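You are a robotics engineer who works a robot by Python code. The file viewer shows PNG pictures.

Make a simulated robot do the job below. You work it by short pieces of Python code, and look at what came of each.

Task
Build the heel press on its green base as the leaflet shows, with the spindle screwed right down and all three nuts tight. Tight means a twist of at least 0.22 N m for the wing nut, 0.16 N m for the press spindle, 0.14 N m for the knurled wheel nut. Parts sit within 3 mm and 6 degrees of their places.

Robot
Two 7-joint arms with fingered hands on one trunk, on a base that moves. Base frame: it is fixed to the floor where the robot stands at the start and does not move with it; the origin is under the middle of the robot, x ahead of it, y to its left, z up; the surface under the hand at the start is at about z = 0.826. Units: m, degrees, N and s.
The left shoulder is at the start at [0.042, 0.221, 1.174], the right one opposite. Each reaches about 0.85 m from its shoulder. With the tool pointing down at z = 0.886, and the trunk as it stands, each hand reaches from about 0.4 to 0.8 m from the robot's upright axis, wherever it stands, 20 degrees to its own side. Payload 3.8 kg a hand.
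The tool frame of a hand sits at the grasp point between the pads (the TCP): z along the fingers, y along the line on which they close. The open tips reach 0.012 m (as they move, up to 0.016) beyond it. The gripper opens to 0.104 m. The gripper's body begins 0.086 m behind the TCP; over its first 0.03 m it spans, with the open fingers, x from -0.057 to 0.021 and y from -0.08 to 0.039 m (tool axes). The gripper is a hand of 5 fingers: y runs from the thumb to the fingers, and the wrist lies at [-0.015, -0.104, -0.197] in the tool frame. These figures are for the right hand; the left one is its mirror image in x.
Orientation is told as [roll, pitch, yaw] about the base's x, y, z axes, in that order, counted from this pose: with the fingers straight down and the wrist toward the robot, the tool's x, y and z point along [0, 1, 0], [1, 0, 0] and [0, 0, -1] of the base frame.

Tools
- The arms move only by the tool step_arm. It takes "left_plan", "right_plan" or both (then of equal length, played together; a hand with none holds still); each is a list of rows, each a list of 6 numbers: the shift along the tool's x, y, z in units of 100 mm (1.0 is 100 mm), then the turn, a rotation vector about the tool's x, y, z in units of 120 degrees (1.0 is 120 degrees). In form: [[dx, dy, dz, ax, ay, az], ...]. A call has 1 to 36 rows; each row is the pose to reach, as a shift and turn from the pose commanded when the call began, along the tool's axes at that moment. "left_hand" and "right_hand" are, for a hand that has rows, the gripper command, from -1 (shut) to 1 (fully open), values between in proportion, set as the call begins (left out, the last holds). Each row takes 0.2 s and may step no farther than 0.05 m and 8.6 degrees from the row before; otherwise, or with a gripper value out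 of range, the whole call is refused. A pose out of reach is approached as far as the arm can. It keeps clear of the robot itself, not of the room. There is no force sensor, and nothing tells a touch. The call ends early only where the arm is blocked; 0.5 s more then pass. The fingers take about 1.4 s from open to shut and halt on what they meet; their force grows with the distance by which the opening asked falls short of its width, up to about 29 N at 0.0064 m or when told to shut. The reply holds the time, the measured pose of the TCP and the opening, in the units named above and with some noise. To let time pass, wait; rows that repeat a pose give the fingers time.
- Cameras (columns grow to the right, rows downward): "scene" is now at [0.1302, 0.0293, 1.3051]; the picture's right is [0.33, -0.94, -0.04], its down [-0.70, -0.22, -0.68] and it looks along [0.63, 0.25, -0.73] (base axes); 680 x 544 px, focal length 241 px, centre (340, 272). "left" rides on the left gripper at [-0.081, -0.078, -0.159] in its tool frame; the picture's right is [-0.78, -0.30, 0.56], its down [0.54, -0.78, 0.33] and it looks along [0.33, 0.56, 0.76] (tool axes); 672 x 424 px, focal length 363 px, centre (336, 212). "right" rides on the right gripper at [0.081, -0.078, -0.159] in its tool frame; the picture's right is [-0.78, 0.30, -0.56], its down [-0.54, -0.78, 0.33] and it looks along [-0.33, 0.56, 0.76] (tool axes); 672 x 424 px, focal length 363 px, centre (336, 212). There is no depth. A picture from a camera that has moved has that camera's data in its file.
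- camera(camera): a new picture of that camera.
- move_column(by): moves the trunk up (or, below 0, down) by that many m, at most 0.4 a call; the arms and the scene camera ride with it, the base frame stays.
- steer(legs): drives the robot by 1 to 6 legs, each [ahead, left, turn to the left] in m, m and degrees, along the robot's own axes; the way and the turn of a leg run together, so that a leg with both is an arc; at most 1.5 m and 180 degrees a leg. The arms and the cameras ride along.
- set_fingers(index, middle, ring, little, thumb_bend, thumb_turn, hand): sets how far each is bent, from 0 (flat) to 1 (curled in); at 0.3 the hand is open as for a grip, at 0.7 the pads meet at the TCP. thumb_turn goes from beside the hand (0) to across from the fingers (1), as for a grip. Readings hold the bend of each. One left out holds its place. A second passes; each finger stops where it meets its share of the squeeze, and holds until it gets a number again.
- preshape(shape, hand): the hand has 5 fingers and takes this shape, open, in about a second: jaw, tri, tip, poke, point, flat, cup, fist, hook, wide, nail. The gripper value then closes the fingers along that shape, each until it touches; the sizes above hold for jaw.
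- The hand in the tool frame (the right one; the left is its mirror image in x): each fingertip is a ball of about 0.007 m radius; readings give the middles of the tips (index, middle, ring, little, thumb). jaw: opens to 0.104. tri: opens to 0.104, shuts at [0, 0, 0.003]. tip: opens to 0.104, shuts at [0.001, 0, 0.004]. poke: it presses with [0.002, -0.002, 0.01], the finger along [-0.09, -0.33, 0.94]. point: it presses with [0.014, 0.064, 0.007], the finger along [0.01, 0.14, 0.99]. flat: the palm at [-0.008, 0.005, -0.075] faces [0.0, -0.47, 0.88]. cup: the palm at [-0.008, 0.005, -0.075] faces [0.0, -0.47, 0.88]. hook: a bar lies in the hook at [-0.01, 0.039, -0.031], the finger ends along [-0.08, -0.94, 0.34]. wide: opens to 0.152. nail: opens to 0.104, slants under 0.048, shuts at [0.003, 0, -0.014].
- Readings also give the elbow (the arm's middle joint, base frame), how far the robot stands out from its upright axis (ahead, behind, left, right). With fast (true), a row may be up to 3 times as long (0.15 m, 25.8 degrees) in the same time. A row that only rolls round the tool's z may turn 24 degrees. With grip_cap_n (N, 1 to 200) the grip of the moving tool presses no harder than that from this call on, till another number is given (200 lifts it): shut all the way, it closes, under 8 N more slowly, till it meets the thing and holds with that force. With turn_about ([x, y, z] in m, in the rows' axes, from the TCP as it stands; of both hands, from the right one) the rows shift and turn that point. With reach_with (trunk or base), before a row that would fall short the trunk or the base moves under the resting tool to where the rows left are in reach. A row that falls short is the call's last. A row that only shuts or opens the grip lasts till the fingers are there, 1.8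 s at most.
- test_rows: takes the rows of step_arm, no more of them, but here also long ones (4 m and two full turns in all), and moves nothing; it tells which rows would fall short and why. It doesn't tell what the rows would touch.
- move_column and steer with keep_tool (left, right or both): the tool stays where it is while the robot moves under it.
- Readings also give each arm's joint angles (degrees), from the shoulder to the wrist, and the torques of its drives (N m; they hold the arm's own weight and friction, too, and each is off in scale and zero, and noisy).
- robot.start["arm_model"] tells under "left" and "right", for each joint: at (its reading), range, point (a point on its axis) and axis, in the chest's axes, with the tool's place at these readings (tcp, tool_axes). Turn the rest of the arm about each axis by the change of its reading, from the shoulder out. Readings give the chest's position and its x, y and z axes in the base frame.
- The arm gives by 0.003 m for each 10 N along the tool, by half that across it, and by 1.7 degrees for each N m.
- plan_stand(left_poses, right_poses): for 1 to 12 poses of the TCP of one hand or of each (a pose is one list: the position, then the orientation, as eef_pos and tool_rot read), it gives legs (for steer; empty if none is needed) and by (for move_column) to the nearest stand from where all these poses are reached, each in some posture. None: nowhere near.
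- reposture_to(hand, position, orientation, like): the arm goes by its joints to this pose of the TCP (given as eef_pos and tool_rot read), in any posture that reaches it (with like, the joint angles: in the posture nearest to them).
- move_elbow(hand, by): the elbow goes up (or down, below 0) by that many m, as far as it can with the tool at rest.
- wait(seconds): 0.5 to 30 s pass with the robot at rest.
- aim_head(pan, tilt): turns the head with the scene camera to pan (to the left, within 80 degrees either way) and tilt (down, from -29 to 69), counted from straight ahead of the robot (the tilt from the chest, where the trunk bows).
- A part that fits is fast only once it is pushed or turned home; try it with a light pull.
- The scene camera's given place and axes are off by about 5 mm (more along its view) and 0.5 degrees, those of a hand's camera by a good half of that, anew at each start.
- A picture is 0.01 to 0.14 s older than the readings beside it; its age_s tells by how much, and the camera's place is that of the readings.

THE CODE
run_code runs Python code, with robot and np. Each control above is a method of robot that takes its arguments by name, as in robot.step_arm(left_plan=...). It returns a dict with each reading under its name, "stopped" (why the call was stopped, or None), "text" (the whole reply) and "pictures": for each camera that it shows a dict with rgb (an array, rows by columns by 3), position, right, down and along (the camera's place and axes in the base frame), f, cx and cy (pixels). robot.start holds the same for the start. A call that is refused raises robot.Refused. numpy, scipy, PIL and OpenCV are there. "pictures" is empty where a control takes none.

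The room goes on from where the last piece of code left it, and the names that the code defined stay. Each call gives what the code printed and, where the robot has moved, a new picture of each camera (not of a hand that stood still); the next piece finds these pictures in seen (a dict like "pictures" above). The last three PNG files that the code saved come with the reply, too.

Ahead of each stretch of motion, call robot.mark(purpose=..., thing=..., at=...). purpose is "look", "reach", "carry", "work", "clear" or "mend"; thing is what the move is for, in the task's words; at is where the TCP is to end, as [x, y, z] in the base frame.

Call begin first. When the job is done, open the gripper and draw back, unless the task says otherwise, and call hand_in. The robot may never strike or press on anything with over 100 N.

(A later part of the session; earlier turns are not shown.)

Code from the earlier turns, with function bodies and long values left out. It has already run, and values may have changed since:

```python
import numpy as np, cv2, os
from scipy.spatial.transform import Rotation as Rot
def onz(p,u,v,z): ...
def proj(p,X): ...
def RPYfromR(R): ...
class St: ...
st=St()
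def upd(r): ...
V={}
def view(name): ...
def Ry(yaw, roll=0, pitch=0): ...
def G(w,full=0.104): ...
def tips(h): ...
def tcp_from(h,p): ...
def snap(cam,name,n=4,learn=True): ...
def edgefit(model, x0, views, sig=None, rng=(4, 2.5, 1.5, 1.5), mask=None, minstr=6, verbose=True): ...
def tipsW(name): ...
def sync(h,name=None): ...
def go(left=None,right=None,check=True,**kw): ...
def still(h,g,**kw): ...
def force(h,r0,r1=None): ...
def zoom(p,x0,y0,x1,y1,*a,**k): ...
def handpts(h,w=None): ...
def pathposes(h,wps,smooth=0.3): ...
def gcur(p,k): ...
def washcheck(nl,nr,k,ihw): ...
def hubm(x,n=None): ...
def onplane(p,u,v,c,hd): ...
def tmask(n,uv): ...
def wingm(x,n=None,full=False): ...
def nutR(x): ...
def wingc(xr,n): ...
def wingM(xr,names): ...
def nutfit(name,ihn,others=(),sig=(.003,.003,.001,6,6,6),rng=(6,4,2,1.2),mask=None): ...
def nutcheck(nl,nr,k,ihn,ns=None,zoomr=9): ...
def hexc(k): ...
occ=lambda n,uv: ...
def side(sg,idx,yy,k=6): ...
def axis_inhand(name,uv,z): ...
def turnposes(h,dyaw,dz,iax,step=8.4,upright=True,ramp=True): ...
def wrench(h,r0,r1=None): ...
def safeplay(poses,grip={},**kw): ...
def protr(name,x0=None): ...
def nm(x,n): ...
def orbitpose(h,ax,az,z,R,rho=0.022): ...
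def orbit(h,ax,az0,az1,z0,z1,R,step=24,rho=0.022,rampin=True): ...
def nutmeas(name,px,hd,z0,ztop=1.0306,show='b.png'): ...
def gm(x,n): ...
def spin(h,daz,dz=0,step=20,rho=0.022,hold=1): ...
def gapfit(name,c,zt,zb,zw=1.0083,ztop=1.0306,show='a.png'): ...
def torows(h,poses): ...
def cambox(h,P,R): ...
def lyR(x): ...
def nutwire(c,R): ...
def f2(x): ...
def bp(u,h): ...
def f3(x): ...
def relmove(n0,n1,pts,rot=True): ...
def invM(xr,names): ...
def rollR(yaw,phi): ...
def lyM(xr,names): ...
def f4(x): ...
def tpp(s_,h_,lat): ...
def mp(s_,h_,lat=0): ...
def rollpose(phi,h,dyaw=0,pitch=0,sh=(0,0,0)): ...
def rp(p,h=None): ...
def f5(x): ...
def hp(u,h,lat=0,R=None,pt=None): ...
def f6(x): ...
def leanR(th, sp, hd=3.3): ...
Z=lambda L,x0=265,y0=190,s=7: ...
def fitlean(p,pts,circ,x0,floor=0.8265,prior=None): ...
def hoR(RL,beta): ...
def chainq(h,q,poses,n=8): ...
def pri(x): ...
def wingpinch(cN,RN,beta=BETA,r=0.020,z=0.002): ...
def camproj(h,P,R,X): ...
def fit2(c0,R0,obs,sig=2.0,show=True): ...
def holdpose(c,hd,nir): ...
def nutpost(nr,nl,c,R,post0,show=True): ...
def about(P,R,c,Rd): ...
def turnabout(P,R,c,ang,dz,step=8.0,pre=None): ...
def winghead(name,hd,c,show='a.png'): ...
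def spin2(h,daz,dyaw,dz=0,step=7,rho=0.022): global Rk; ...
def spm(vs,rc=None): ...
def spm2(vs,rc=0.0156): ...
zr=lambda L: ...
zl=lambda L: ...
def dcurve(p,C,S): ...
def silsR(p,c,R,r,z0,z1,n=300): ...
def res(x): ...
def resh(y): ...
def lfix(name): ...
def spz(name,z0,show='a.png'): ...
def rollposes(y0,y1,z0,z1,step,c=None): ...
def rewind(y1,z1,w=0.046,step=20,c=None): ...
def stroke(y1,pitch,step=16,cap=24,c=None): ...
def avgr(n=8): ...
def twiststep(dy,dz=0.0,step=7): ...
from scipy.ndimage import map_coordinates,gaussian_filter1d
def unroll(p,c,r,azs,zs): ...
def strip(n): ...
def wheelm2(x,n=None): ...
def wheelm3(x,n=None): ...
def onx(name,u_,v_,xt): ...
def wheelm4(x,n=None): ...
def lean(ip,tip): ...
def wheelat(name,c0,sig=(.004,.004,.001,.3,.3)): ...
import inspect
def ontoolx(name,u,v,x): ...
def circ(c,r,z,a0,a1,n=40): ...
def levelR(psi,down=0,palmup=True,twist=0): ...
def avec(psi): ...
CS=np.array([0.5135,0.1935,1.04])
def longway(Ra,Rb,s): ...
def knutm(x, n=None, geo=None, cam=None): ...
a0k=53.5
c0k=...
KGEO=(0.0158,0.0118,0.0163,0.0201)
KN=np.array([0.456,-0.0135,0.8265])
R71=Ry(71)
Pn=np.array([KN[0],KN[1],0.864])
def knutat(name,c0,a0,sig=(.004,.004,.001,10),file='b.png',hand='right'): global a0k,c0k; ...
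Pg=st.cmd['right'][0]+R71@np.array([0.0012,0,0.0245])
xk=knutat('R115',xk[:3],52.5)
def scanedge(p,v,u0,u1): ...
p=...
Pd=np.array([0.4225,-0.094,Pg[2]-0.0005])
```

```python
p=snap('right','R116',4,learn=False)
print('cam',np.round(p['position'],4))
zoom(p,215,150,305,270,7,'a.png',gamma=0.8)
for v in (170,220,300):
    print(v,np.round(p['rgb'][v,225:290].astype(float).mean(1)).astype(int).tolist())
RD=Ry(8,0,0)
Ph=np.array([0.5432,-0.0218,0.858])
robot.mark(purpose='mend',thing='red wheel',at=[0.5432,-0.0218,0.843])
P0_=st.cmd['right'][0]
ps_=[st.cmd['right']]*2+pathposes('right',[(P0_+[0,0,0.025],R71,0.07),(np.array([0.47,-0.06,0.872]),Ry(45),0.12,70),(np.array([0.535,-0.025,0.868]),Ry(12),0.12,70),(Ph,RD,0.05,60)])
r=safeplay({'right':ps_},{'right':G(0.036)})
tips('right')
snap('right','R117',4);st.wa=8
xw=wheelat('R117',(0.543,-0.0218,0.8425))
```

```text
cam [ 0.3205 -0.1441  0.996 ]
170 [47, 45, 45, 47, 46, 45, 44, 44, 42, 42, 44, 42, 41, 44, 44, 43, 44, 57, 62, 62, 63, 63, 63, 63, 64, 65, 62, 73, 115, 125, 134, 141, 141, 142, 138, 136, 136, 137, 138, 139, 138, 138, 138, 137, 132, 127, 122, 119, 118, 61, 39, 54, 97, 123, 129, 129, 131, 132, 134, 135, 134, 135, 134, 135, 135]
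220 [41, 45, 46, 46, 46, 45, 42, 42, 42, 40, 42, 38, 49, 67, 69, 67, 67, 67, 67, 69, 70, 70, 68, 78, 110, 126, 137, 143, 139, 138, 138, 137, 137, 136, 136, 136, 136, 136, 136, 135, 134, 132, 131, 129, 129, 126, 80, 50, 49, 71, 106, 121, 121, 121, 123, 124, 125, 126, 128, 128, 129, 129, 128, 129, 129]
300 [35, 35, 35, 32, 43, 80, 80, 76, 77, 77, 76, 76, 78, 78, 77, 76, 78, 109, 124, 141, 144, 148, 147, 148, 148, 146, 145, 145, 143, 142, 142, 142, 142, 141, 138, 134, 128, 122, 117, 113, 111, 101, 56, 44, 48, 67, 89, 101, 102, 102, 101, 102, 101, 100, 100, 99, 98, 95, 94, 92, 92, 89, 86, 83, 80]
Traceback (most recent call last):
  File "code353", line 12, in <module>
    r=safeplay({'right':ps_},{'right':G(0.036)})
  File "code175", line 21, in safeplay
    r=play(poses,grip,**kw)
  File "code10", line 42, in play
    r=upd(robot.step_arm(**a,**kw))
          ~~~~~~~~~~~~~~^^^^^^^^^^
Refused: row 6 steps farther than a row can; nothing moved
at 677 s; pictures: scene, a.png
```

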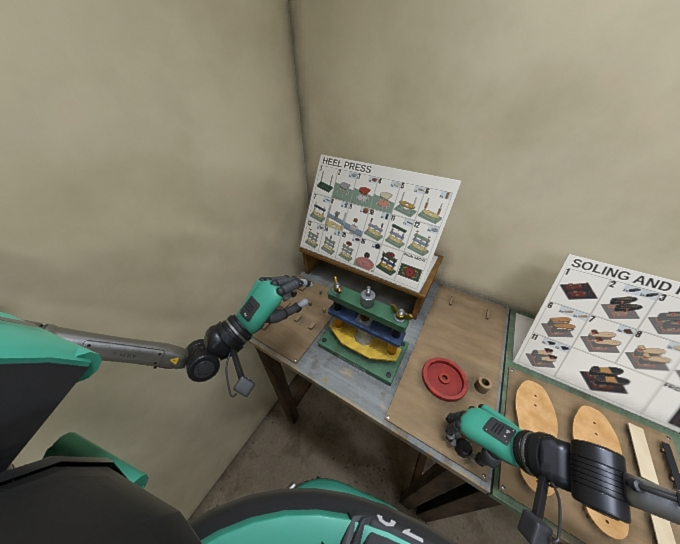

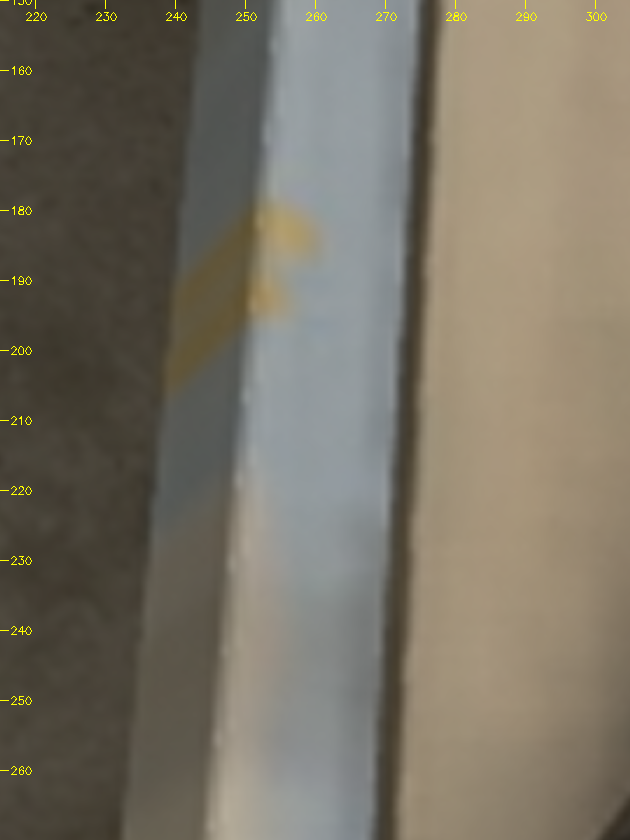

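```python
A_=onz(p,274.3,220,0.8275);
for th in (0.003,0.004,0.005,0.006): print(th,np.round(onz(p,270.7,220,0.8275-th),4),'top',np.round(A_,4),'bench',np.round(onz(p,248.6,220,0.8275-th),4))
ps_=[st.cmd['right']]*2+pathposes('right',[(P0_+[0,0,0.025],R71,0.07),(np.array([0.47,-0.06,0.872]),Ry(45),0.12,40),(np.array([0.535,-0.025,0.868]),Ry(14),0.12,40),(Ph,RD,0.05,40)])
r=safeplay({'right':ps_},{'right':G(0.036)})
tips('right')
snap('right','R117',4);st.wa=8
xw=wheelat('R117',(0.543,-0.0218,0.8425))
```

```text
0.003 [ 0.3893 -0.0663  0.8245] top [ 0.3901 -0.0671  0.8275] bench [ 0.3771 -0.0695  0.8245]
0.004 [ 0.3897 -0.0658  0.8235] top [ 0.3901 -0.0671  0.8275] bench [ 0.3775 -0.0691  0.8235]
0.005 [ 0.3901 -0.0653  0.8225] top [ 0.3901 -0.0671  0.8275] bench [ 0.3778 -0.0687  0.8225]
0.006 [ 0.3905 -0.0649  0.8215] top [ 0.3901 -0.0671  0.8275] bench [ 0.3781 -0.0682  0.8215]
t=680.6 stopped=None
 right pos [ 0.5434 -0.0204  0.8585] rot [0.2, 0.2, 7.8] w 0.0368 err(mm) [0.2 1.4 0.5] (deg) [ 0.2  0.2 -0.2]
   q [59.7, 43.7, -97.5, 109.3, 18.1, -69.1, 93.4] tq [17.39, 1.21, 9.92, 4.22, -0.75, 0.01, 0.16] elbow [0.4037, -0.3539, 1.1743]
 TEXT: ["right joints allow a turn about the tool's z of: [110.0, -60.0]"]
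right tri w 0.0368 bend [0.56, 0.56, 0.95, 0.96, 0.56, 1.0] tips [[0.0093, 0.0253, 0.0038], [-0.0082, 0.0257, 0.0043], [-0.0255, -0.0073, -0.0549], [-0.0362, -0.0077, -0.0626], [-0.0006, -0.0256, 0.0037]]
fit [ 0.5435 -0.0218  0.8413  0.2382  0.0079] n {'R117': 150} med 0.13
wheel in tool [ 0.0006 -0.0002  0.016 ]
at 681 s; pictures: scene, right, b.png
```

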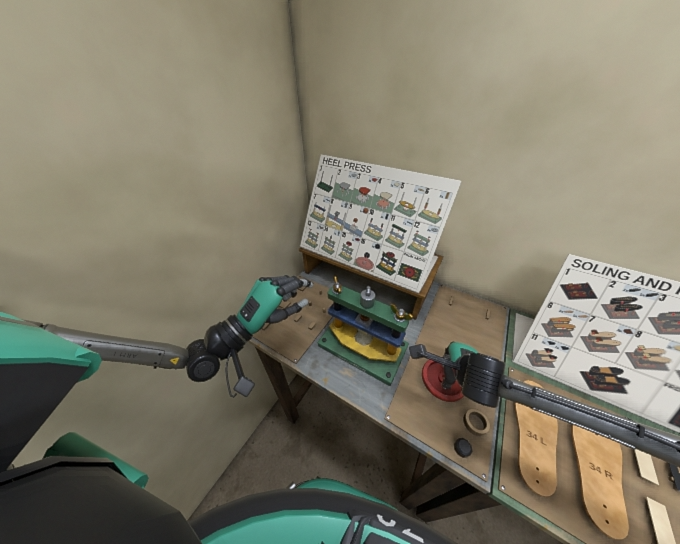

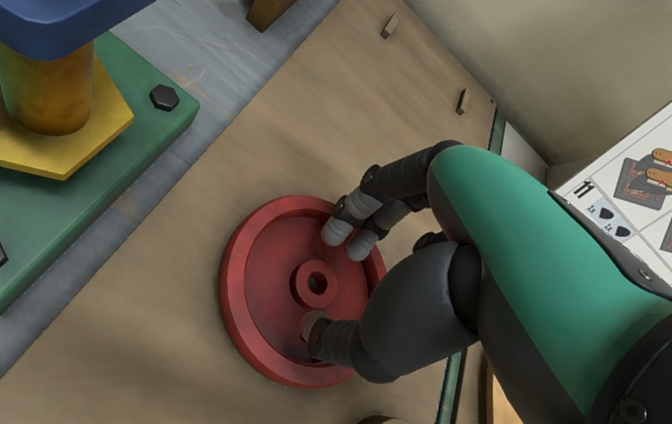

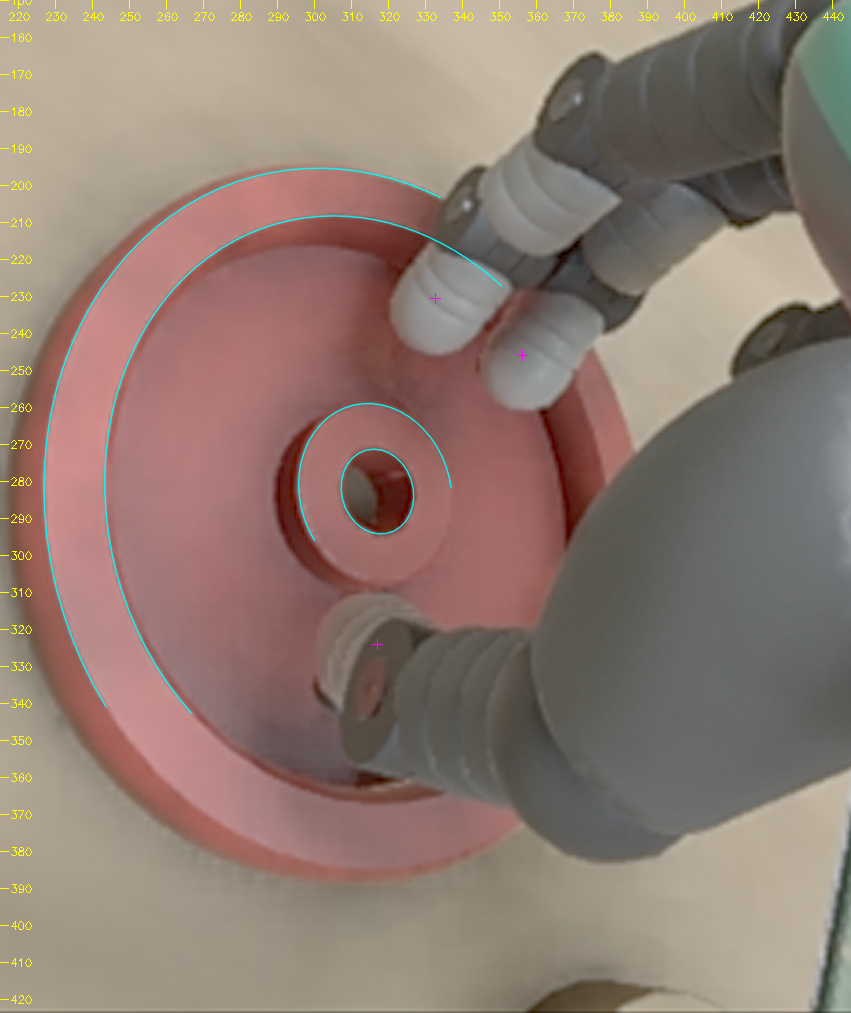

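```python
r_free=st.r
RDp=Ry(8,0,1.0)
zd=st.cmd['right'][0][2]-0.0143
go(right=[(np.array([0.5445,-0.0215,zd]),RDp,0.03),(np.array([0.5375,-0.0215,zd]),RDp,0.02),(np.array([0.49,-0.0135,zd]),RDp,0.05),(np.array([0.425,-0.0125,zd]),RDp,0.05)],smooth=0.2)
tips('right')
snap('right','R118',4,learn=False)
xw=wheelat('R118',(0.432,-0.012,0.8425))
```

```text
t=684.3 stopped=None
 right pos [ 0.4248 -0.0121  0.8451] rot [0.0, 0.9, 7.8] w 0.0361 err(mm) [-0.2  0.4  1.4] (deg) [ 0.  -0.1 -0.2]
   q [52.4, 41.2, -102.9, 121.8, 7.4, -82.8, 103.9] tq [12.98, 0.32, 7.21, 5.48, -0.32, 0.05, 0.17] elbow [0.3883, -0.3491, 1.1429]
 TEXT: ["right joints allow a turn about the tool's z of: [80.0, -80.0]"]
right tri w 0.0361 bend [0.56, 0.56, 0.95, 0.96, 0.56, 1.0] tips [[0.0093, 0.0253, 0.0038], [-0.0082, 0.0257, 0.0043], [-0.0255, -0.0073, -0.0549], [-0.0362, -0.0077, -0.0626], [-0.0006, -0.0256, 0.0037]]
fit [ 0.4325 -0.0122  0.8413  0.1236  0.2383] n {'R118': 143} med 0.13
wheel in tool [0.0002 0.0064 0.0035]
at 684 s; pictures: scene, right, b.png
```

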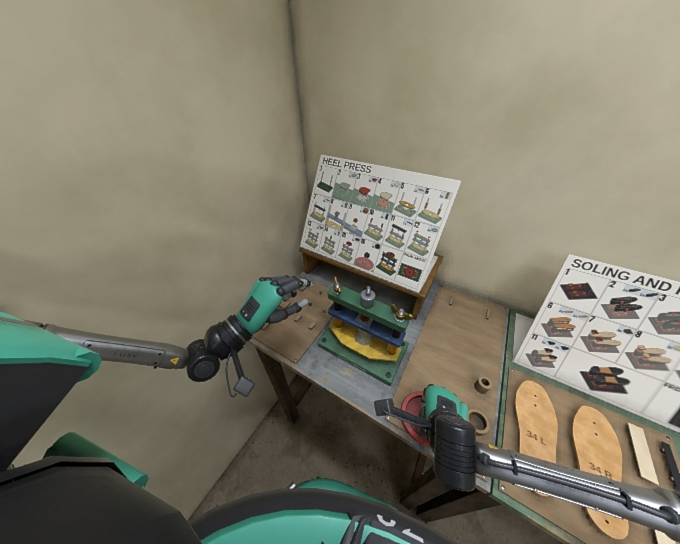

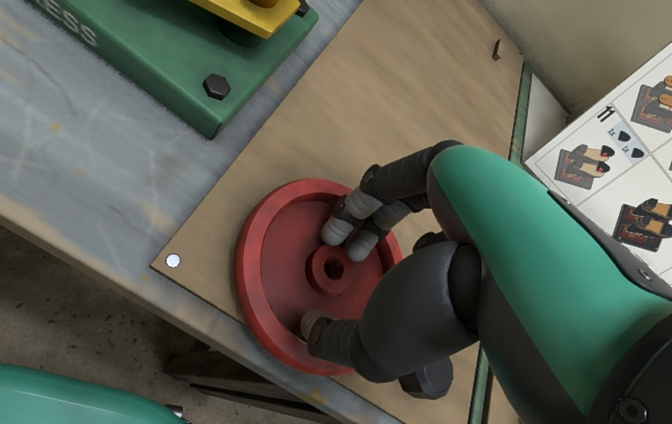

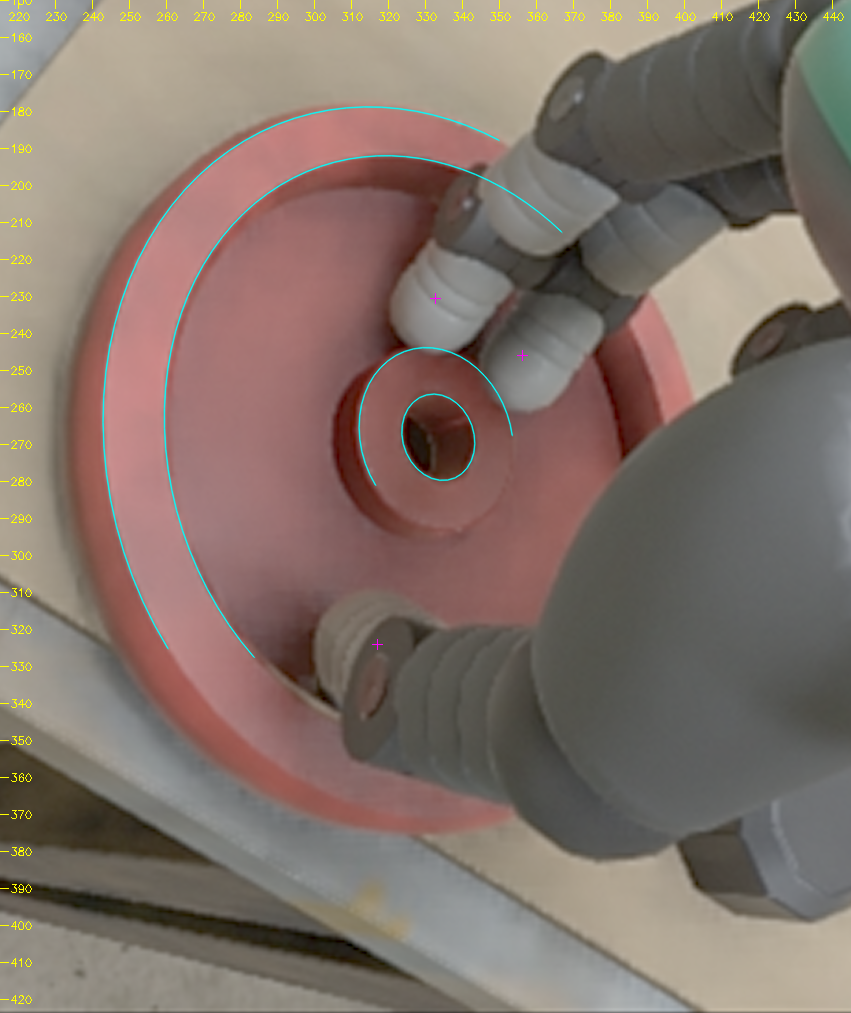

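```python
def matedge(name,xw,ys,dz=0.0148):
    p=view(name);z=xw[2]-dz;out=[]
    g=p['rgb'].astype(float)
    for y in ys:
        x0=0.3865-0.06*y
        xs=np.linspace(x0-0.006,x0+0.006,121)
        uv=proj(p,np.c_[xs,np.full(121,y),np.full(121,z)])
        if uv[:,1].max()>422: continue
        rb=map_coordinates(g[...,0]-g[...,2],[uv[:,1],uv[:,0]],order=1);lum=map_coordinates(g.mean(2),[uv[:,1],uv[:,0]],order=1)
        k=np.argmin(lum);d=np.gradient(gaussian_filter1d(lum,2));k2=k+np.argmax(d[k:k+25])
        out.append((y,xs[k2]))
    out=np.array(out);co=np.polyfit(out[:,0],out[:,1],1)
    print(np.round(out,4).tolist());print('edge x at wheel',np.polyval(co,xw[1]).round(4),'slope',co[0].round(3),'centre inside by',(xw[0]-np.polyval(co,xw[1])).round(4))
    return co
co=matedge('R118',xw,[0.055,0.045,0.035,0.025,-0.05,-0.06,-0.07])
```

```text
[[0.055, 0.3826], [0.045, 0.3832], [0.035, 0.3838], [0.025, 0.3842], [-0.05, 0.3888], [-0.06, 0.3892], [-0.07, 0.3899]]
edge x at wheel 0.3865 slope -0.058 centre inside by 0.046
at 684 s; pictures: none, as the robot has not moved
```

```python
Pe=st.cmd['right'][0]+np.array([-0.0385,-0.001,-0.0005])
go(right=[(Pe,RDp,0.03)],quiet=True)
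snap('right','R119',3,learn=False)
xw=wheelat('R119',(0.394,-0.013,0.8413))
co=matedge('R119',xw,[0.055,0.05,0.045,-0.075,-0.085,-0.095])
```

```text
fit [ 0.3925 -0.0112  0.8429 -0.044  -0.0175] n {'R119': 142} med 0.14
wheel in tool [0.0004 0.0055 0.0008]
[[0.055, 0.3825], [0.05, 0.3828], [0.045, 0.3831], [-0.075, 0.397], [-0.085, 0.3976], [-0.095, 0.3982]]
edge x at wheel 0.3895 slope -0.109 centre inside by 0.003
at 686 s; pictures: scene, right, b.png
```

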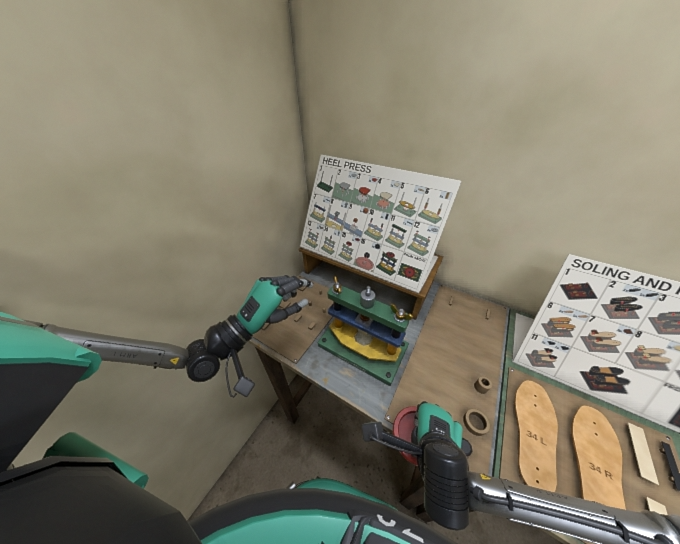

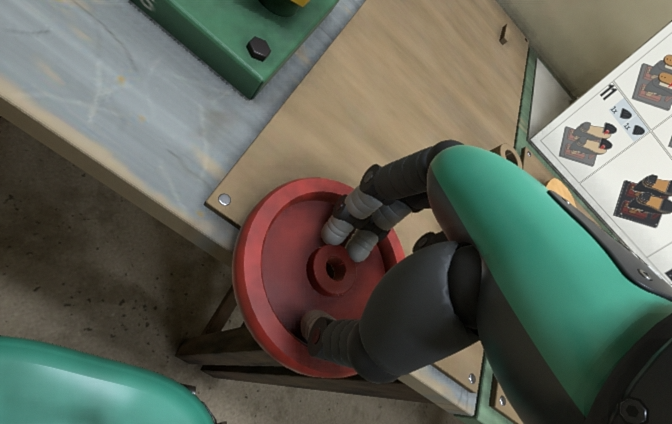

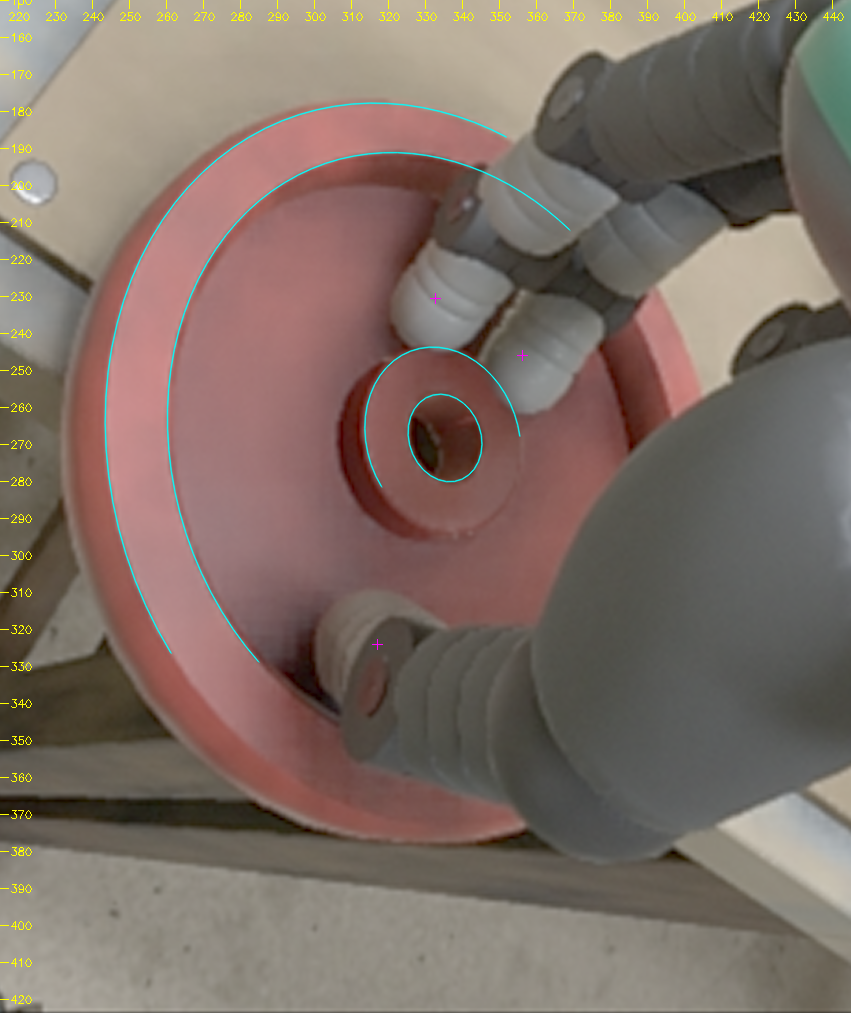

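```python
WC=np.array([0.3925,-0.0112,0.8275])
def rolltest(pe,ps,back=0.085,verbose=True):
    Re=levelR(pe,5);Rs_=levelR(ps,5);Ra=st.cmd['right'][1];Pa=st.cmd['right'][0]
    Pp=WC-avec(pe)*back+[0,0,0.003]
    L=[(Pa+[0,0,0.03],Ra)]
    for s_,P_ in ((0.125,[0.385,-0.015,0.89]),(0.25,[0.38,-0.02,0.90]),(0.375,[0.37,-0.025,0.90]),(0.5,[0.355,-0.03,0.895]),(0.625,[0.34,-0.035,0.885]),(0.75,[0.325,-0.04,0.87]),(0.875,Pp+[0,0,0.02]),(1,Pp)):
        L.append((np.array(P_),longway(Ra,Re,s_)))
    Pq=WC-avec(pe)*0.033+[0,0,0.002]
    L+=[(Pq,Re),(Pq+[0.01,0.0,0.03],Re),(np.array([0.385,0.05,0.92]),Re),(np.array([0.385,0.12,1.0]),Rs_),(np.array([0.40,0.15,1.07]),Rs_),(CS-avec(ps)*0.033+[0,0,0.035],Rs_),(CS-avec(ps)*0.033,Rs_)]
    t_=robot.test_rows(right_plan=torows('right',L))
    print(pe,ps,t_['text'][:700]);return L
for pe,ps in ((15,25),(25,30),(35,35)):
    try: rolltest(pe,ps)
    except Exception as ex: print(pe,ps,'ERR',ex)
```

```text
15 25 right hand would fall short: row 7, 8, 9, 10, 13, 14, 15 (row 7: the arm would meet the robot's body; short by 0.014 m and 16.0 degrees; another posture of the arm reaches the last pose; with reach_with the robot looks for a place from which the rows are in reach)
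right fingertips at the last pose, as now bent (base frame): [[0.489, 0.172, 1.014], [0.482, 0.189, 1.014], [0.424, 0.179, 1.051], [0.413, 0.187, 1.053], [0.489, 0.182, 1.065]]
25 30 right hand would fall short: row 6, 7, 8, 9, 10, 11, 13, 14 (row 6: the arm would meet the robot's body; short by 0.002 m and 3.0 degrees; another posture of the arm reaches the last pose; with reach_with the robot looks for a place from which the rows are in reach)
right fingertips at the last pose, as now bent (base frame): [[0.491, 0.17, 1.014], [0.482, 0.186, 1.014], [0.426, 0.172, 1.051], [0.414, 0.178, 1.053], [0.49, 0.18, 1.065]]
35 35 right hand would fall short: row 6, 7, 8, 9, 10, 11, 12 (row 6: the arm would meet the robot's body; short by 0.011 m and 14.0 degrees; another posture of the arm reaches the last pose; with reach_with the robot looks for a place from which the rows are in reach)
right fingertips at the last pose, as now bent (base frame): [[0.493, 0.168, 1.014], [0.483, 0.183, 1.014], [0.428, 0.164, 1.051], [0.415, 0.17, 1.053], [0.491, 0.178, 1.065]]
at 686 s; pictures: scene
```

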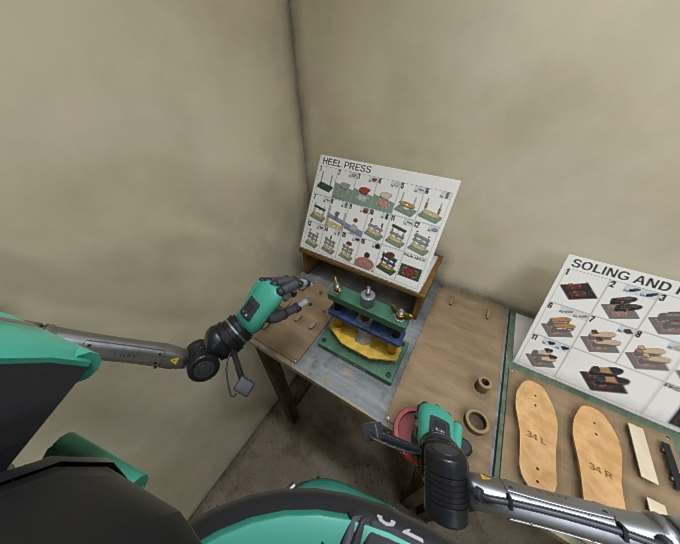

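```python
def pose7(P,R): return [float(v) for v in P]+[float(v) for v in RPYfromR(R)]
for pe,ps in ((10,25),(20,30),(30,30)):
    Re=levelR(pe,5);Rs_=levelR(ps,5)
    L=[pose7(WC-avec(pe)*0.085,Re),pose7(WC-avec(pe)*0.033,Re),pose7([0.385,0.05,0.92],Re),pose7([0.40,0.13,1.06],Rs_),pose7(CS-avec(ps)*0.033,Rs_)]
    t_=robot.plan_stand(right_poses=L)
    print(pe,ps,t_['text'][:400])
# emulate a shifted base by shifting the poses forward
def rolltest2(pe,ps,sh,back=0.085):
    sh=np.array(sh)
    Re=levelR(pe,5);Rs_=levelR(ps,5);Ra=st.cmd['right'][1];Pa=st.cmd['right'][0]
    Pp=WC-avec(pe)*back+[0,0,0.003]
    L=[(Pa+[0,0,0.03],Ra)]
    for s_,P_ in ((0.125,[0.385,-0.015,0.89]),(0.25,[0.38,-0.02,0.90]),(0.375,[0.37,-0.025,0.90]),(0.5,[0.355,-0.03,0.895]),(0.625,[0.34,-0.035,0.885]),(0.75,[0.325,-0.04,0.87]),(0.875,Pp+[0,0,0.02]),(1,Pp)):
        L.append((np.array(P_),longway(Ra,Re,s_)))
    Pq=WC-avec(pe)*0.033+[0,0,0.002]
    L+=[(Pq,Re),(Pq+[0.01,0.0,0.03],Re),(np.array([0.385,0.05,0.92]),Re),(np.array([0.385,0.10,1.0]),Rs_),(np.array([0.40,0.13,1.07]),Rs_),(CS-avec(ps)*0.033+[0,0,0.035],Rs_),(CS-avec(ps)*0.033,Rs_)]
    L=[(P_+sh,R_) for P_,R_ in L]
    t_=robot.test_rows(right_plan=torows('right',L))
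    print(pe,ps,sh.round(2),t_['text'].split('\n')[0][:250])
for b_ in (0.08,0.12,0.16,0.20):
    for pe,ps in ((10,25),(20,30)):
        rolltest2(pe,ps,avec(14.9)*b_)
```

```text
10 25 legs: [[-0.075, 0.0, 0.0]]
by: 0.0
20 30 legs: [[-0.075, 0.075, 0.0]]
by: 0.0
30 30 legs: [[-0.075, 0.0, 0.0]]
by: 0.0
10 25 [0.08 0.02 0.  ] every row is in reach
20 30 [0.08 0.02 0.  ] every row is in reach
10 25 [0.12 0.03 0.  ] every row is in reach
20 30 [0.12 0.03 0.  ] every row is in reach
10 25 [0.15 0.04 0.  ] every row is in reach
20 30 [0.15 0.04 0.  ] every row is in reach
10 25 [0.19 0.05 0.  ] every row is in reach
20 30 [0.19 0.05 0.  ] every row is in reach
at 686 s; pictures: scene
```

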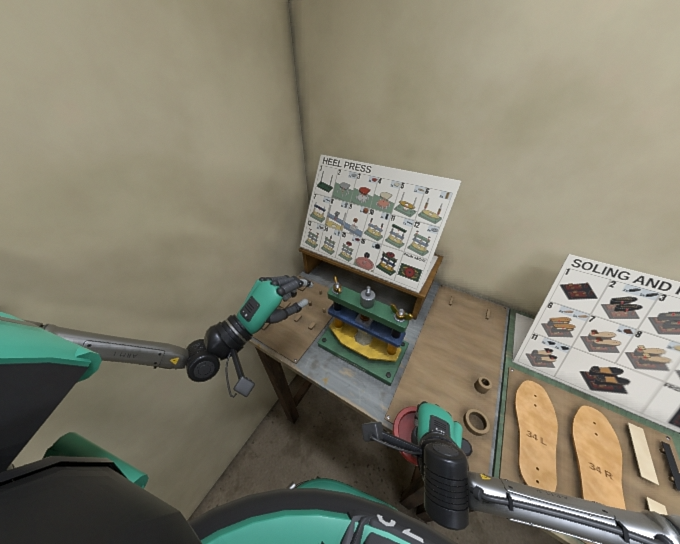

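```python
Pa=st.cmd['right'][0]
robot.mark(purpose='mend',thing='red wheel',at=[0.36,-0.02,0.83])
go(right=[(Pa+[0.002,0,0.004],RDp,0.02),(Pa+[0.002,0,0.04],Ry(8),0.06)],quiet=True)
snap('right','R120',3)
xw=wheelat('R120',(0.3925,-0.011,0.842))
co=matedge('R120',xw,[0.055,0.05,0.045,-0.075,-0.085])
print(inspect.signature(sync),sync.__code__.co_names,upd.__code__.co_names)
```

```text
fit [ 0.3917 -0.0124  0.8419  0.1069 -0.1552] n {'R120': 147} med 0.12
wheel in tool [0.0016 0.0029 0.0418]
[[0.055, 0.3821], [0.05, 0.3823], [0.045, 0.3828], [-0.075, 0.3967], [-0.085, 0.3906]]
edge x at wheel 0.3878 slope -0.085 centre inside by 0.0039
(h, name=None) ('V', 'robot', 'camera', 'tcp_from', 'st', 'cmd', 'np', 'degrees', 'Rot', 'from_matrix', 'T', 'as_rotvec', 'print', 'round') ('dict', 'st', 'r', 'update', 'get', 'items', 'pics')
at 688 s; pictures: scene, right, b.png
```

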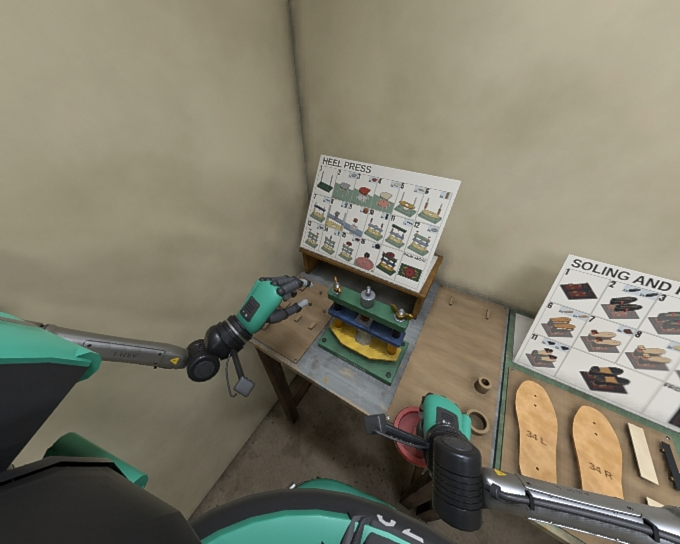

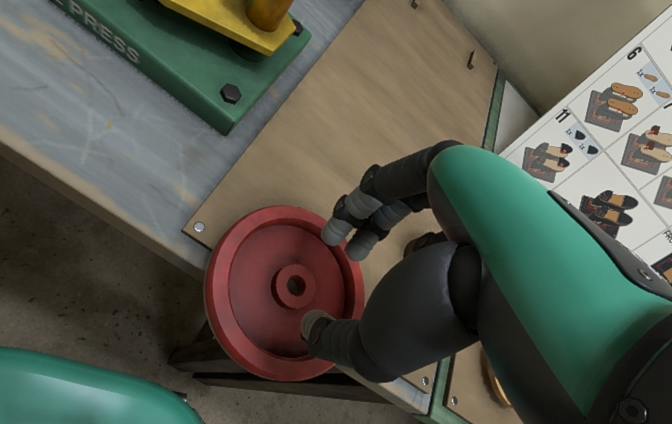

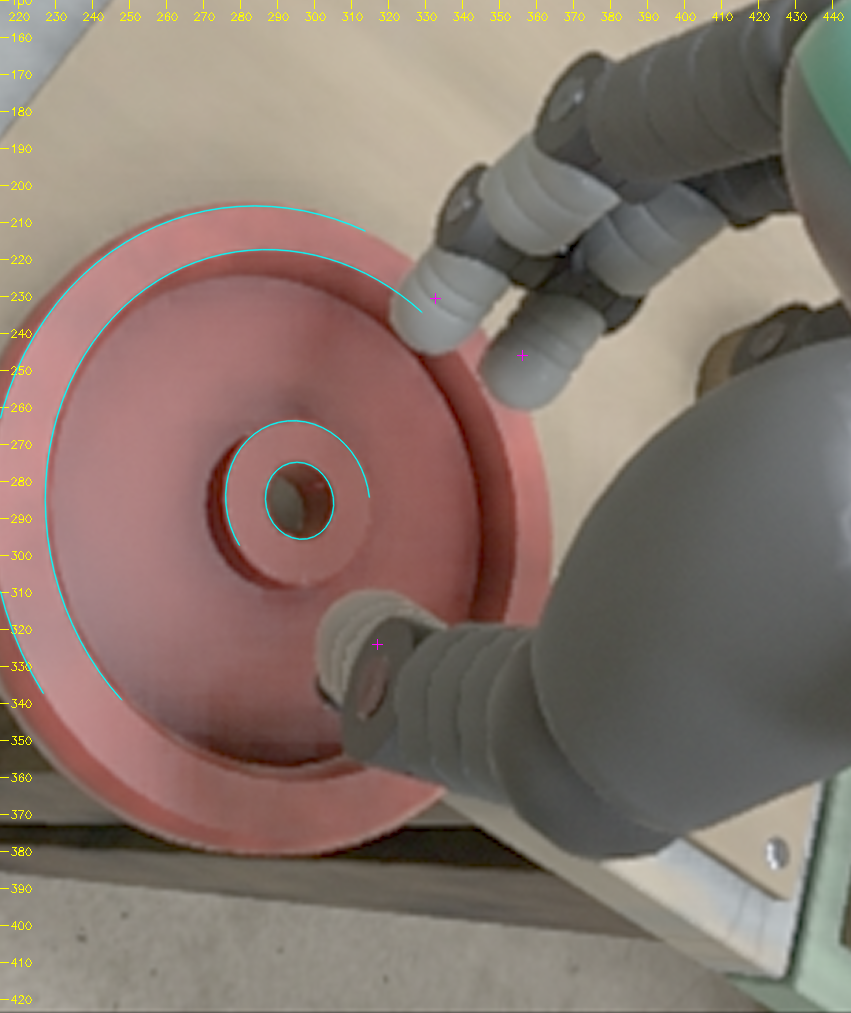

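```python
r=robot.steer(legs=[[-0.10,0,0]],keep_tool='both');upd(r)
print(r['stopped']);print('\n'.join(l for l in r['text'].split('\n') if any(k in l for k in ('eef','rot','elbow','heading','chest','stands','angles'))))
snap('right','R121',4,learn=False);sync('right','R121')
xw=wheelat('R121',(0.392,-0.012,0.842))
snap('left','L162',4,learn=False);sync('left','L162')
```

```text
None
left_eef_pos: [0.434, 0.3009, 1.0508]
left_tool_rot: [-0.1, -66.0, -12.0]
left_joint angles: [74.7, 72.9, -118.8, 108.0, -91.2, -55.3, 163.3]
left_elbow: [-0.0063, 0.4626, 1.2545]
right_eef_pos: [0.3903, -0.0125, 0.8825]
right_tool_rot: [0.1, 0.0, 7.8]
right_joint angles: [56.9, 39.4, -95.7, 117.5, 15.7, -81.3, 96.6]
right_elbow: [0.3069, -0.3617, 1.1593]
robot x, y, heading: [0.0039, -0.0426, 14.6]
stands out: [0.526, 0.337, 0.564, 0.443]
chest position: [-0.0211, -0.0513, 1.2997]
chest axes: [[0.967, 0.2538, -0.0209], [-0.2539, 0.9672, -0.0001], [0.0202, 0.0054, 0.9998]]
sync right [ 1.9 -1.2 -0.1] [ 0.17 -0.03 -0.17]
fit [ 0.3912 -0.013   0.8418  0.2939 -0.1447] n {'R121': 147} med 0.13
wheel in tool [0.0015 0.001  0.0414]
sync left [ 2.   0.  -0.5] [ 0.01 -0.01 -0.05]
at 690 s; pictures: scene, left, b.png
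```

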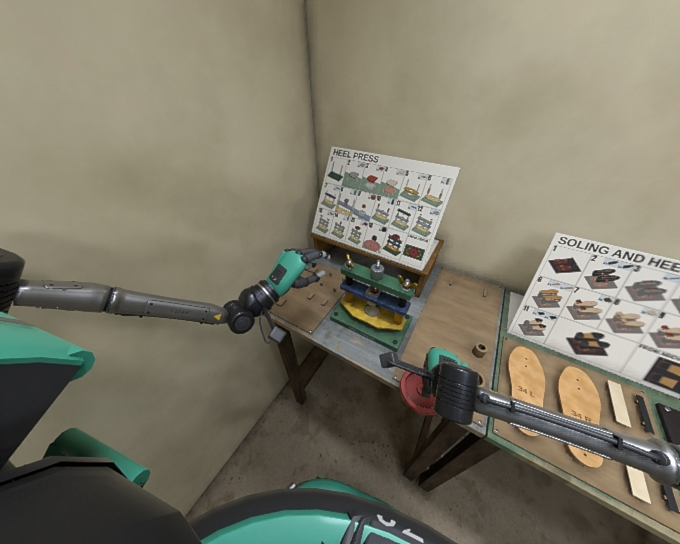

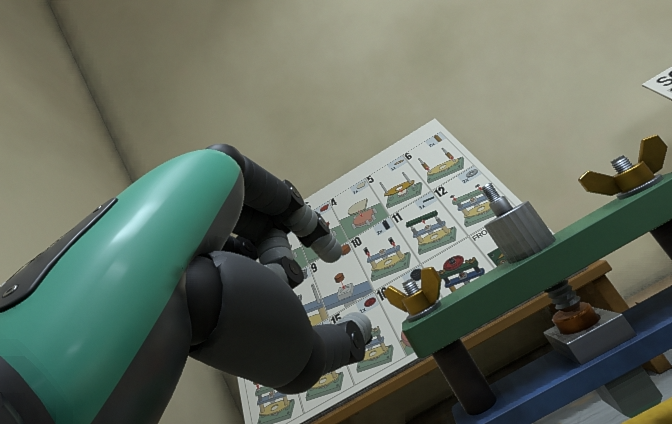

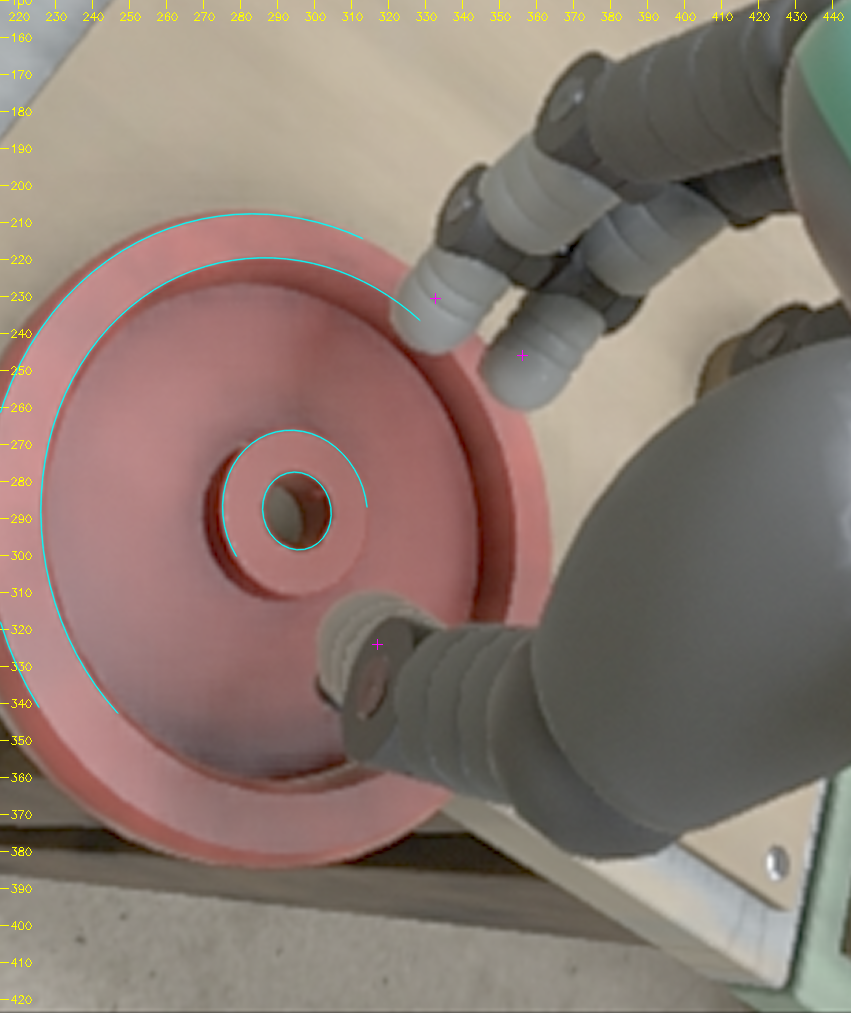

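```python
HP=handpts('right',0.05);print(np.round(HP,3))
WC=np.array([0.3917,-0.0124,0.827])
pe=8;Re=levelR(pe,4);Pa,Ra=st.cmd['right']
Pp=WC-avec(pe)*0.080+[0,0,0.003]
def smooth01(s): return s*s*(3-2*s)
N=30
ss=np.linspace(0,1,N+1)[1:]
# trapezoid profile
vv=np.minimum(1,np.minimum((np.arange(N)+0.7)/3,(N-np.arange(N)-0.3)/3));uu=np.cumsum(vv)/vv.sum()
from scipy.interpolate import PchipInterpolator
key=np.array([0,0.25,0.5,0.75,1]);KP=np.array([Pa,[0.372,-0.016,0.893],[0.345,-0.02,0.888],[0.322,-0.023,0.865],Pp])
Pf=PchipInterpolator(key,KP)
roll_ps=[(Pf(u),longway(Ra,Re,u)) for u in uu]
print('max step deg',max(np.degrees(Rot.from_matrix(a[1].T@b[1]).magnitude()) for a,b in zip(roll_ps,roll_ps[1:])))
def edgeclear(ps,HP):
    out=[]
    for P,R in ps:
        X=P+HP[:,:3]@R.T;rad=HP[:,3]
        db=np.hypot(np.maximum(0,0.374-0.06*X[:,1]-X[:,0]),np.maximum(0,X[:,2]-0.828))-rad
        dw=np.hypot(np.maximum(0,np.hypot(*(X[:,:2]-WC[:2]).T)-0.052),np.maximum(0,np.abs(X[:,2]-0.8345)-0.0075))-rad
        dn=np.hypot(np.maximum(0,np.hypot(*(X[:,:2]-[0.4225,-0.094]).T)-0.016),np.maximum(0,X[:,2]-0.847))-rad
        out.append([db.min(),dw.min(),dn.min()])
    return np.array(out)
print(np.round(edgeclear(roll_ps,HP)*1000).astype(int).T)
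print(robot.test_rows(right_plan=torows('right',roll_ps))['text'][:400])
```

```text
[[ 0.009  0.032  0.004  0.008]
 [ 0.009  0.038 -0.012  0.008]
 [ 0.009  0.043 -0.027  0.009]
 [ 0.009  0.043 -0.05   0.011]
 [ 0.009  0.033 -0.075  0.012]
 [ 0.009  0.025 -0.1    0.014]
 [-0.009  0.032  0.004  0.008]
 [-0.009  0.038 -0.012  0.008]
 [-0.009  0.043 -0.027  0.009]
 [-0.009  0.043 -0.05   0.011]
 [-0.009  0.033 -0.075  0.012]
 [-0.009  0.025 -0.1    0.014]
 [-0.028  0.025 -0.045  0.011]
 [-0.023  0.    -0.045  0.01 ]
 [-0.028  0.028 -0.075  0.012]
 [-0.028  0.02  -0.1    0.013]
 [-0.047  0.025 -0.045  0.011]
 [-0.042  0.    -0.045  0.01 ]
 [-0.047  0.028 -0.075  0.012]
 [-0.047  0.02  -0.1    0.013]
 [-0.    -0.033  0.003  0.009]
 [-0.    -0.041 -0.015  0.011]
 [-0.    -0.044 -0.035  0.013]
 [-0.    -0.045 -0.06   0.023]
 [-0.    -0.052 -0.095  0.026]
 [-0.018 -0.02  -0.115  0.04 ]
 [-0.018 -0.06  -0.155  0.042]
 [-0.015 -0.104 -0.197  0.048]
 [ 0.081 -0.078 -0.159  0.03 ]]
max step deg 6.577792518995023
[[ 45  45  47  48  48  48  47  46  44  42  40  37  35  35  35  35  36  37  36  36  38  39  42  45  48  50  52  54  54  53]
 [ 30  31  33  34  34  34  33  32  30  28  26  23  20  17  15  11   7   3   2   4   2   4   8  11  14  18  23  25  23  22]
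 [ 61  63  66  69  72  75  78  80  82  84  85  87  88  90  91  92  93  94  95  96  96  97  97  98  99  99 101 102 101 100]]
every row is in reach
right fingertips at the last pose, as now bent (base frame): [[0.316, -0.031, 0.804], [0.314, -0.013, 0.804], [0.256, -0.005, 0.84], [0.247, 0.006, 0.842], [0.318, -0.021, 0.855]]
at 690 s; pictures: scene
```

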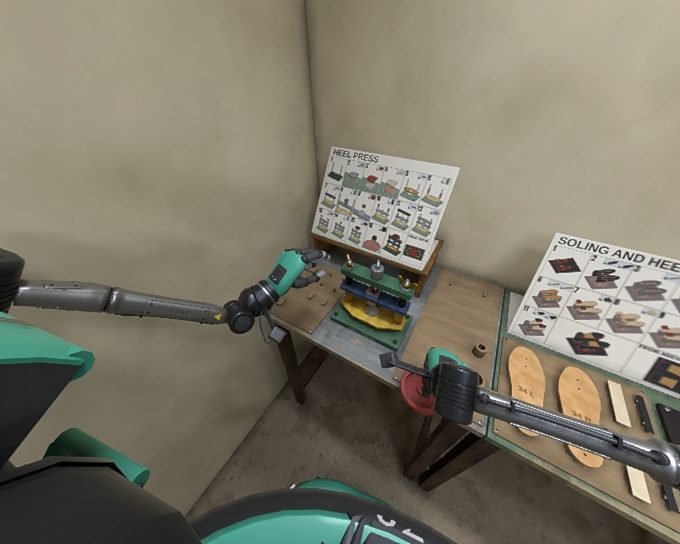

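```python
N=26
vv=np.minimum(1,np.minimum((np.arange(N)+0.7)/3,(N-np.arange(N)-0.3)/3));uu=np.cumsum(vv)/vv.sum()
KP=np.array([Pa,[0.362,-0.016,0.898],[0.325,-0.02,0.897],[0.306,-0.023,0.872],Pp])
Pf=PchipInterpolator(key,KP)
roll_ps=[(Pf(u),longway(Ra,Re,u)) for u in uu]
mx=max(np.degrees(Rot.from_matrix(a[1].T@b[1]).magnitude()) for a,b in zip(roll_ps,roll_ps[1:]))
ec=edgeclear(roll_ps,HP);print(mx,np.round(ec*1000).astype(int).T)
tt=robot.test_rows(right_plan=torows('right',roll_ps))['text'];print(tt[:100])
if ec.min()>0.018 and mx<8.5 and 'every row' in tt:
    r=safeplay({'right':roll_ps},{'right':G(0.050)})
    tips('right');snap('right','R122',4)
```

```text
7.702201496600983 [[ 45  47  49  51  52  52  51  49  47  47  49  51  54  56  57  57  57  57  56  56  57  58  57  57  54  53]
 [ 30  32  35  37  38  38  37  35  33  30  28  26  25  24  23  23  22  21  20  21  23  23  25  28  24  22]
 [ 61  64  68  73  77  81  85  88  92  96 100 104 108 111 114 115 115 114 112 111 109 107 106 104 102 100]]
every row is in reach
right fingertips at the last pose, as now bent (base frame): [[0.316, -0.031, 
t=695.9 stopped=None
 right pos [ 0.3139 -0.0228  0.8287] rot [-0.2, 85.8, -172.0] w 0.0489 err(mm) [ 1.4  0.7 -1.3] (deg) [-0.   0.2  0.2]
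   q [55.6, 15.2, -129.9, 106.7, -2.1, -95.2, -47.2] tq [14.07, -0.82, 6.02, 5.27, -0.53, -0.58, 0.26] elbow [0.3064, -0.2517, 1.1159]
 TEXT: ["right joints allow a turn about the tool's z of: [40.0, -50.0]"]
right tri w 0.0489 bend [0.51, 0.51, 0.95, 0.96, 0.52, 1.0] tips [[0.0088, 0.032, 0.0043], [-0.009, 0.0322, 0.0042], [-0.0255, -0.0073, -0.0549], [-0.0362, -0.0077, -0.0626], [-0.0007, -0.0333, 0.0027]]
at 696 s; pictures: scene, right
```

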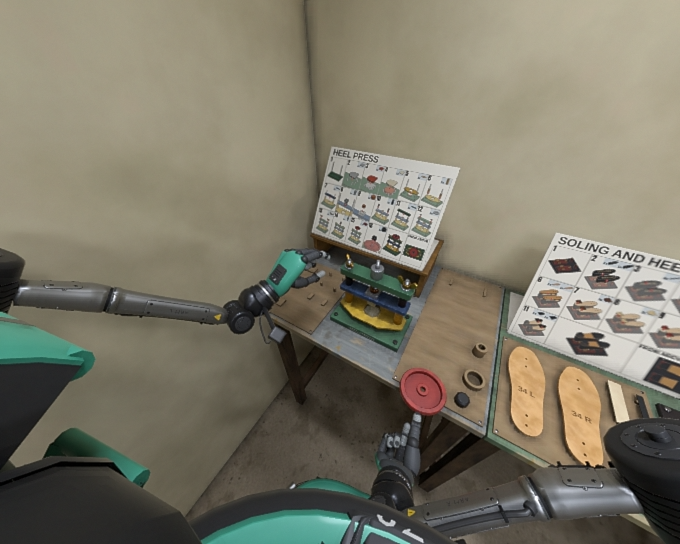

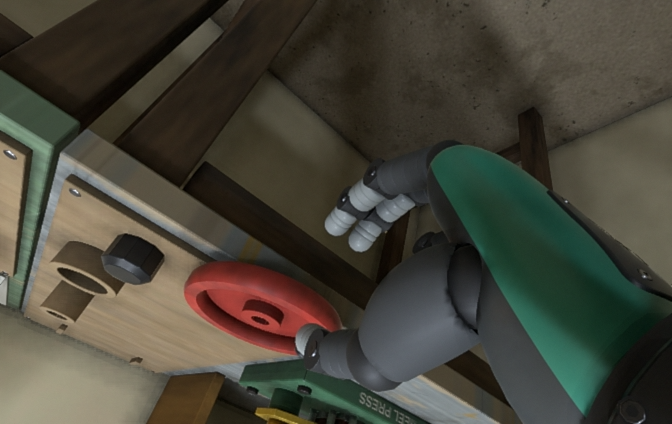

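```python
def wheelR(x): return Rot.from_rotvec(np.radians([x[3],x[4],0])).as_matrix()
def wheel5(x,n=None,parts='oihbH'):
    # x: centre of rim-top plane, tilts (deg about x, y); arcs relative to the camera's azimuth st.waz
    R=wheelR(x);az=st.waz;out=[]
    C=lambda r,z,a0,a1,k:x[:3]+circ((0,0),r,z,az+a0,az+a1,k)@R.T
    if 'o' in parts: out.append(C(0.0516,0,st.wr[0],st.wr[1],70))
    if 'i' in parts: out.append(C(0.0435,0,st.wr[0],st.wr[1],70))
    if 'h' in parts: out.append(C(0.0137,-0.002,-100,100,24))
    if 'H' in parts: out.append(C(0.0064,-0.002,-180,180,20))
    if 'b' in parts: out.append(C(0.0516,-0.0145,st.wb[0],st.wb[1],40))
    return out
p=view('R122');st.waz=np.degrees(np.arctan2(*(np.array(p['position'])-WC)[[1,0]]));print(st.waz)
st.wr=(-50,190);st.wb=(-60,70)
x0=np.r_[WC[:2],0.8418,0,0]
zoom(p,170,230,360,380,6,'a.png',gamma=0.6,marks=wheel5(x0))
zoom(p,170,230,360,380,6,'b.png',gamma=0.6)
```

```text
-152.46655327492746
at 696 s; pictures: a.png, b.png
```

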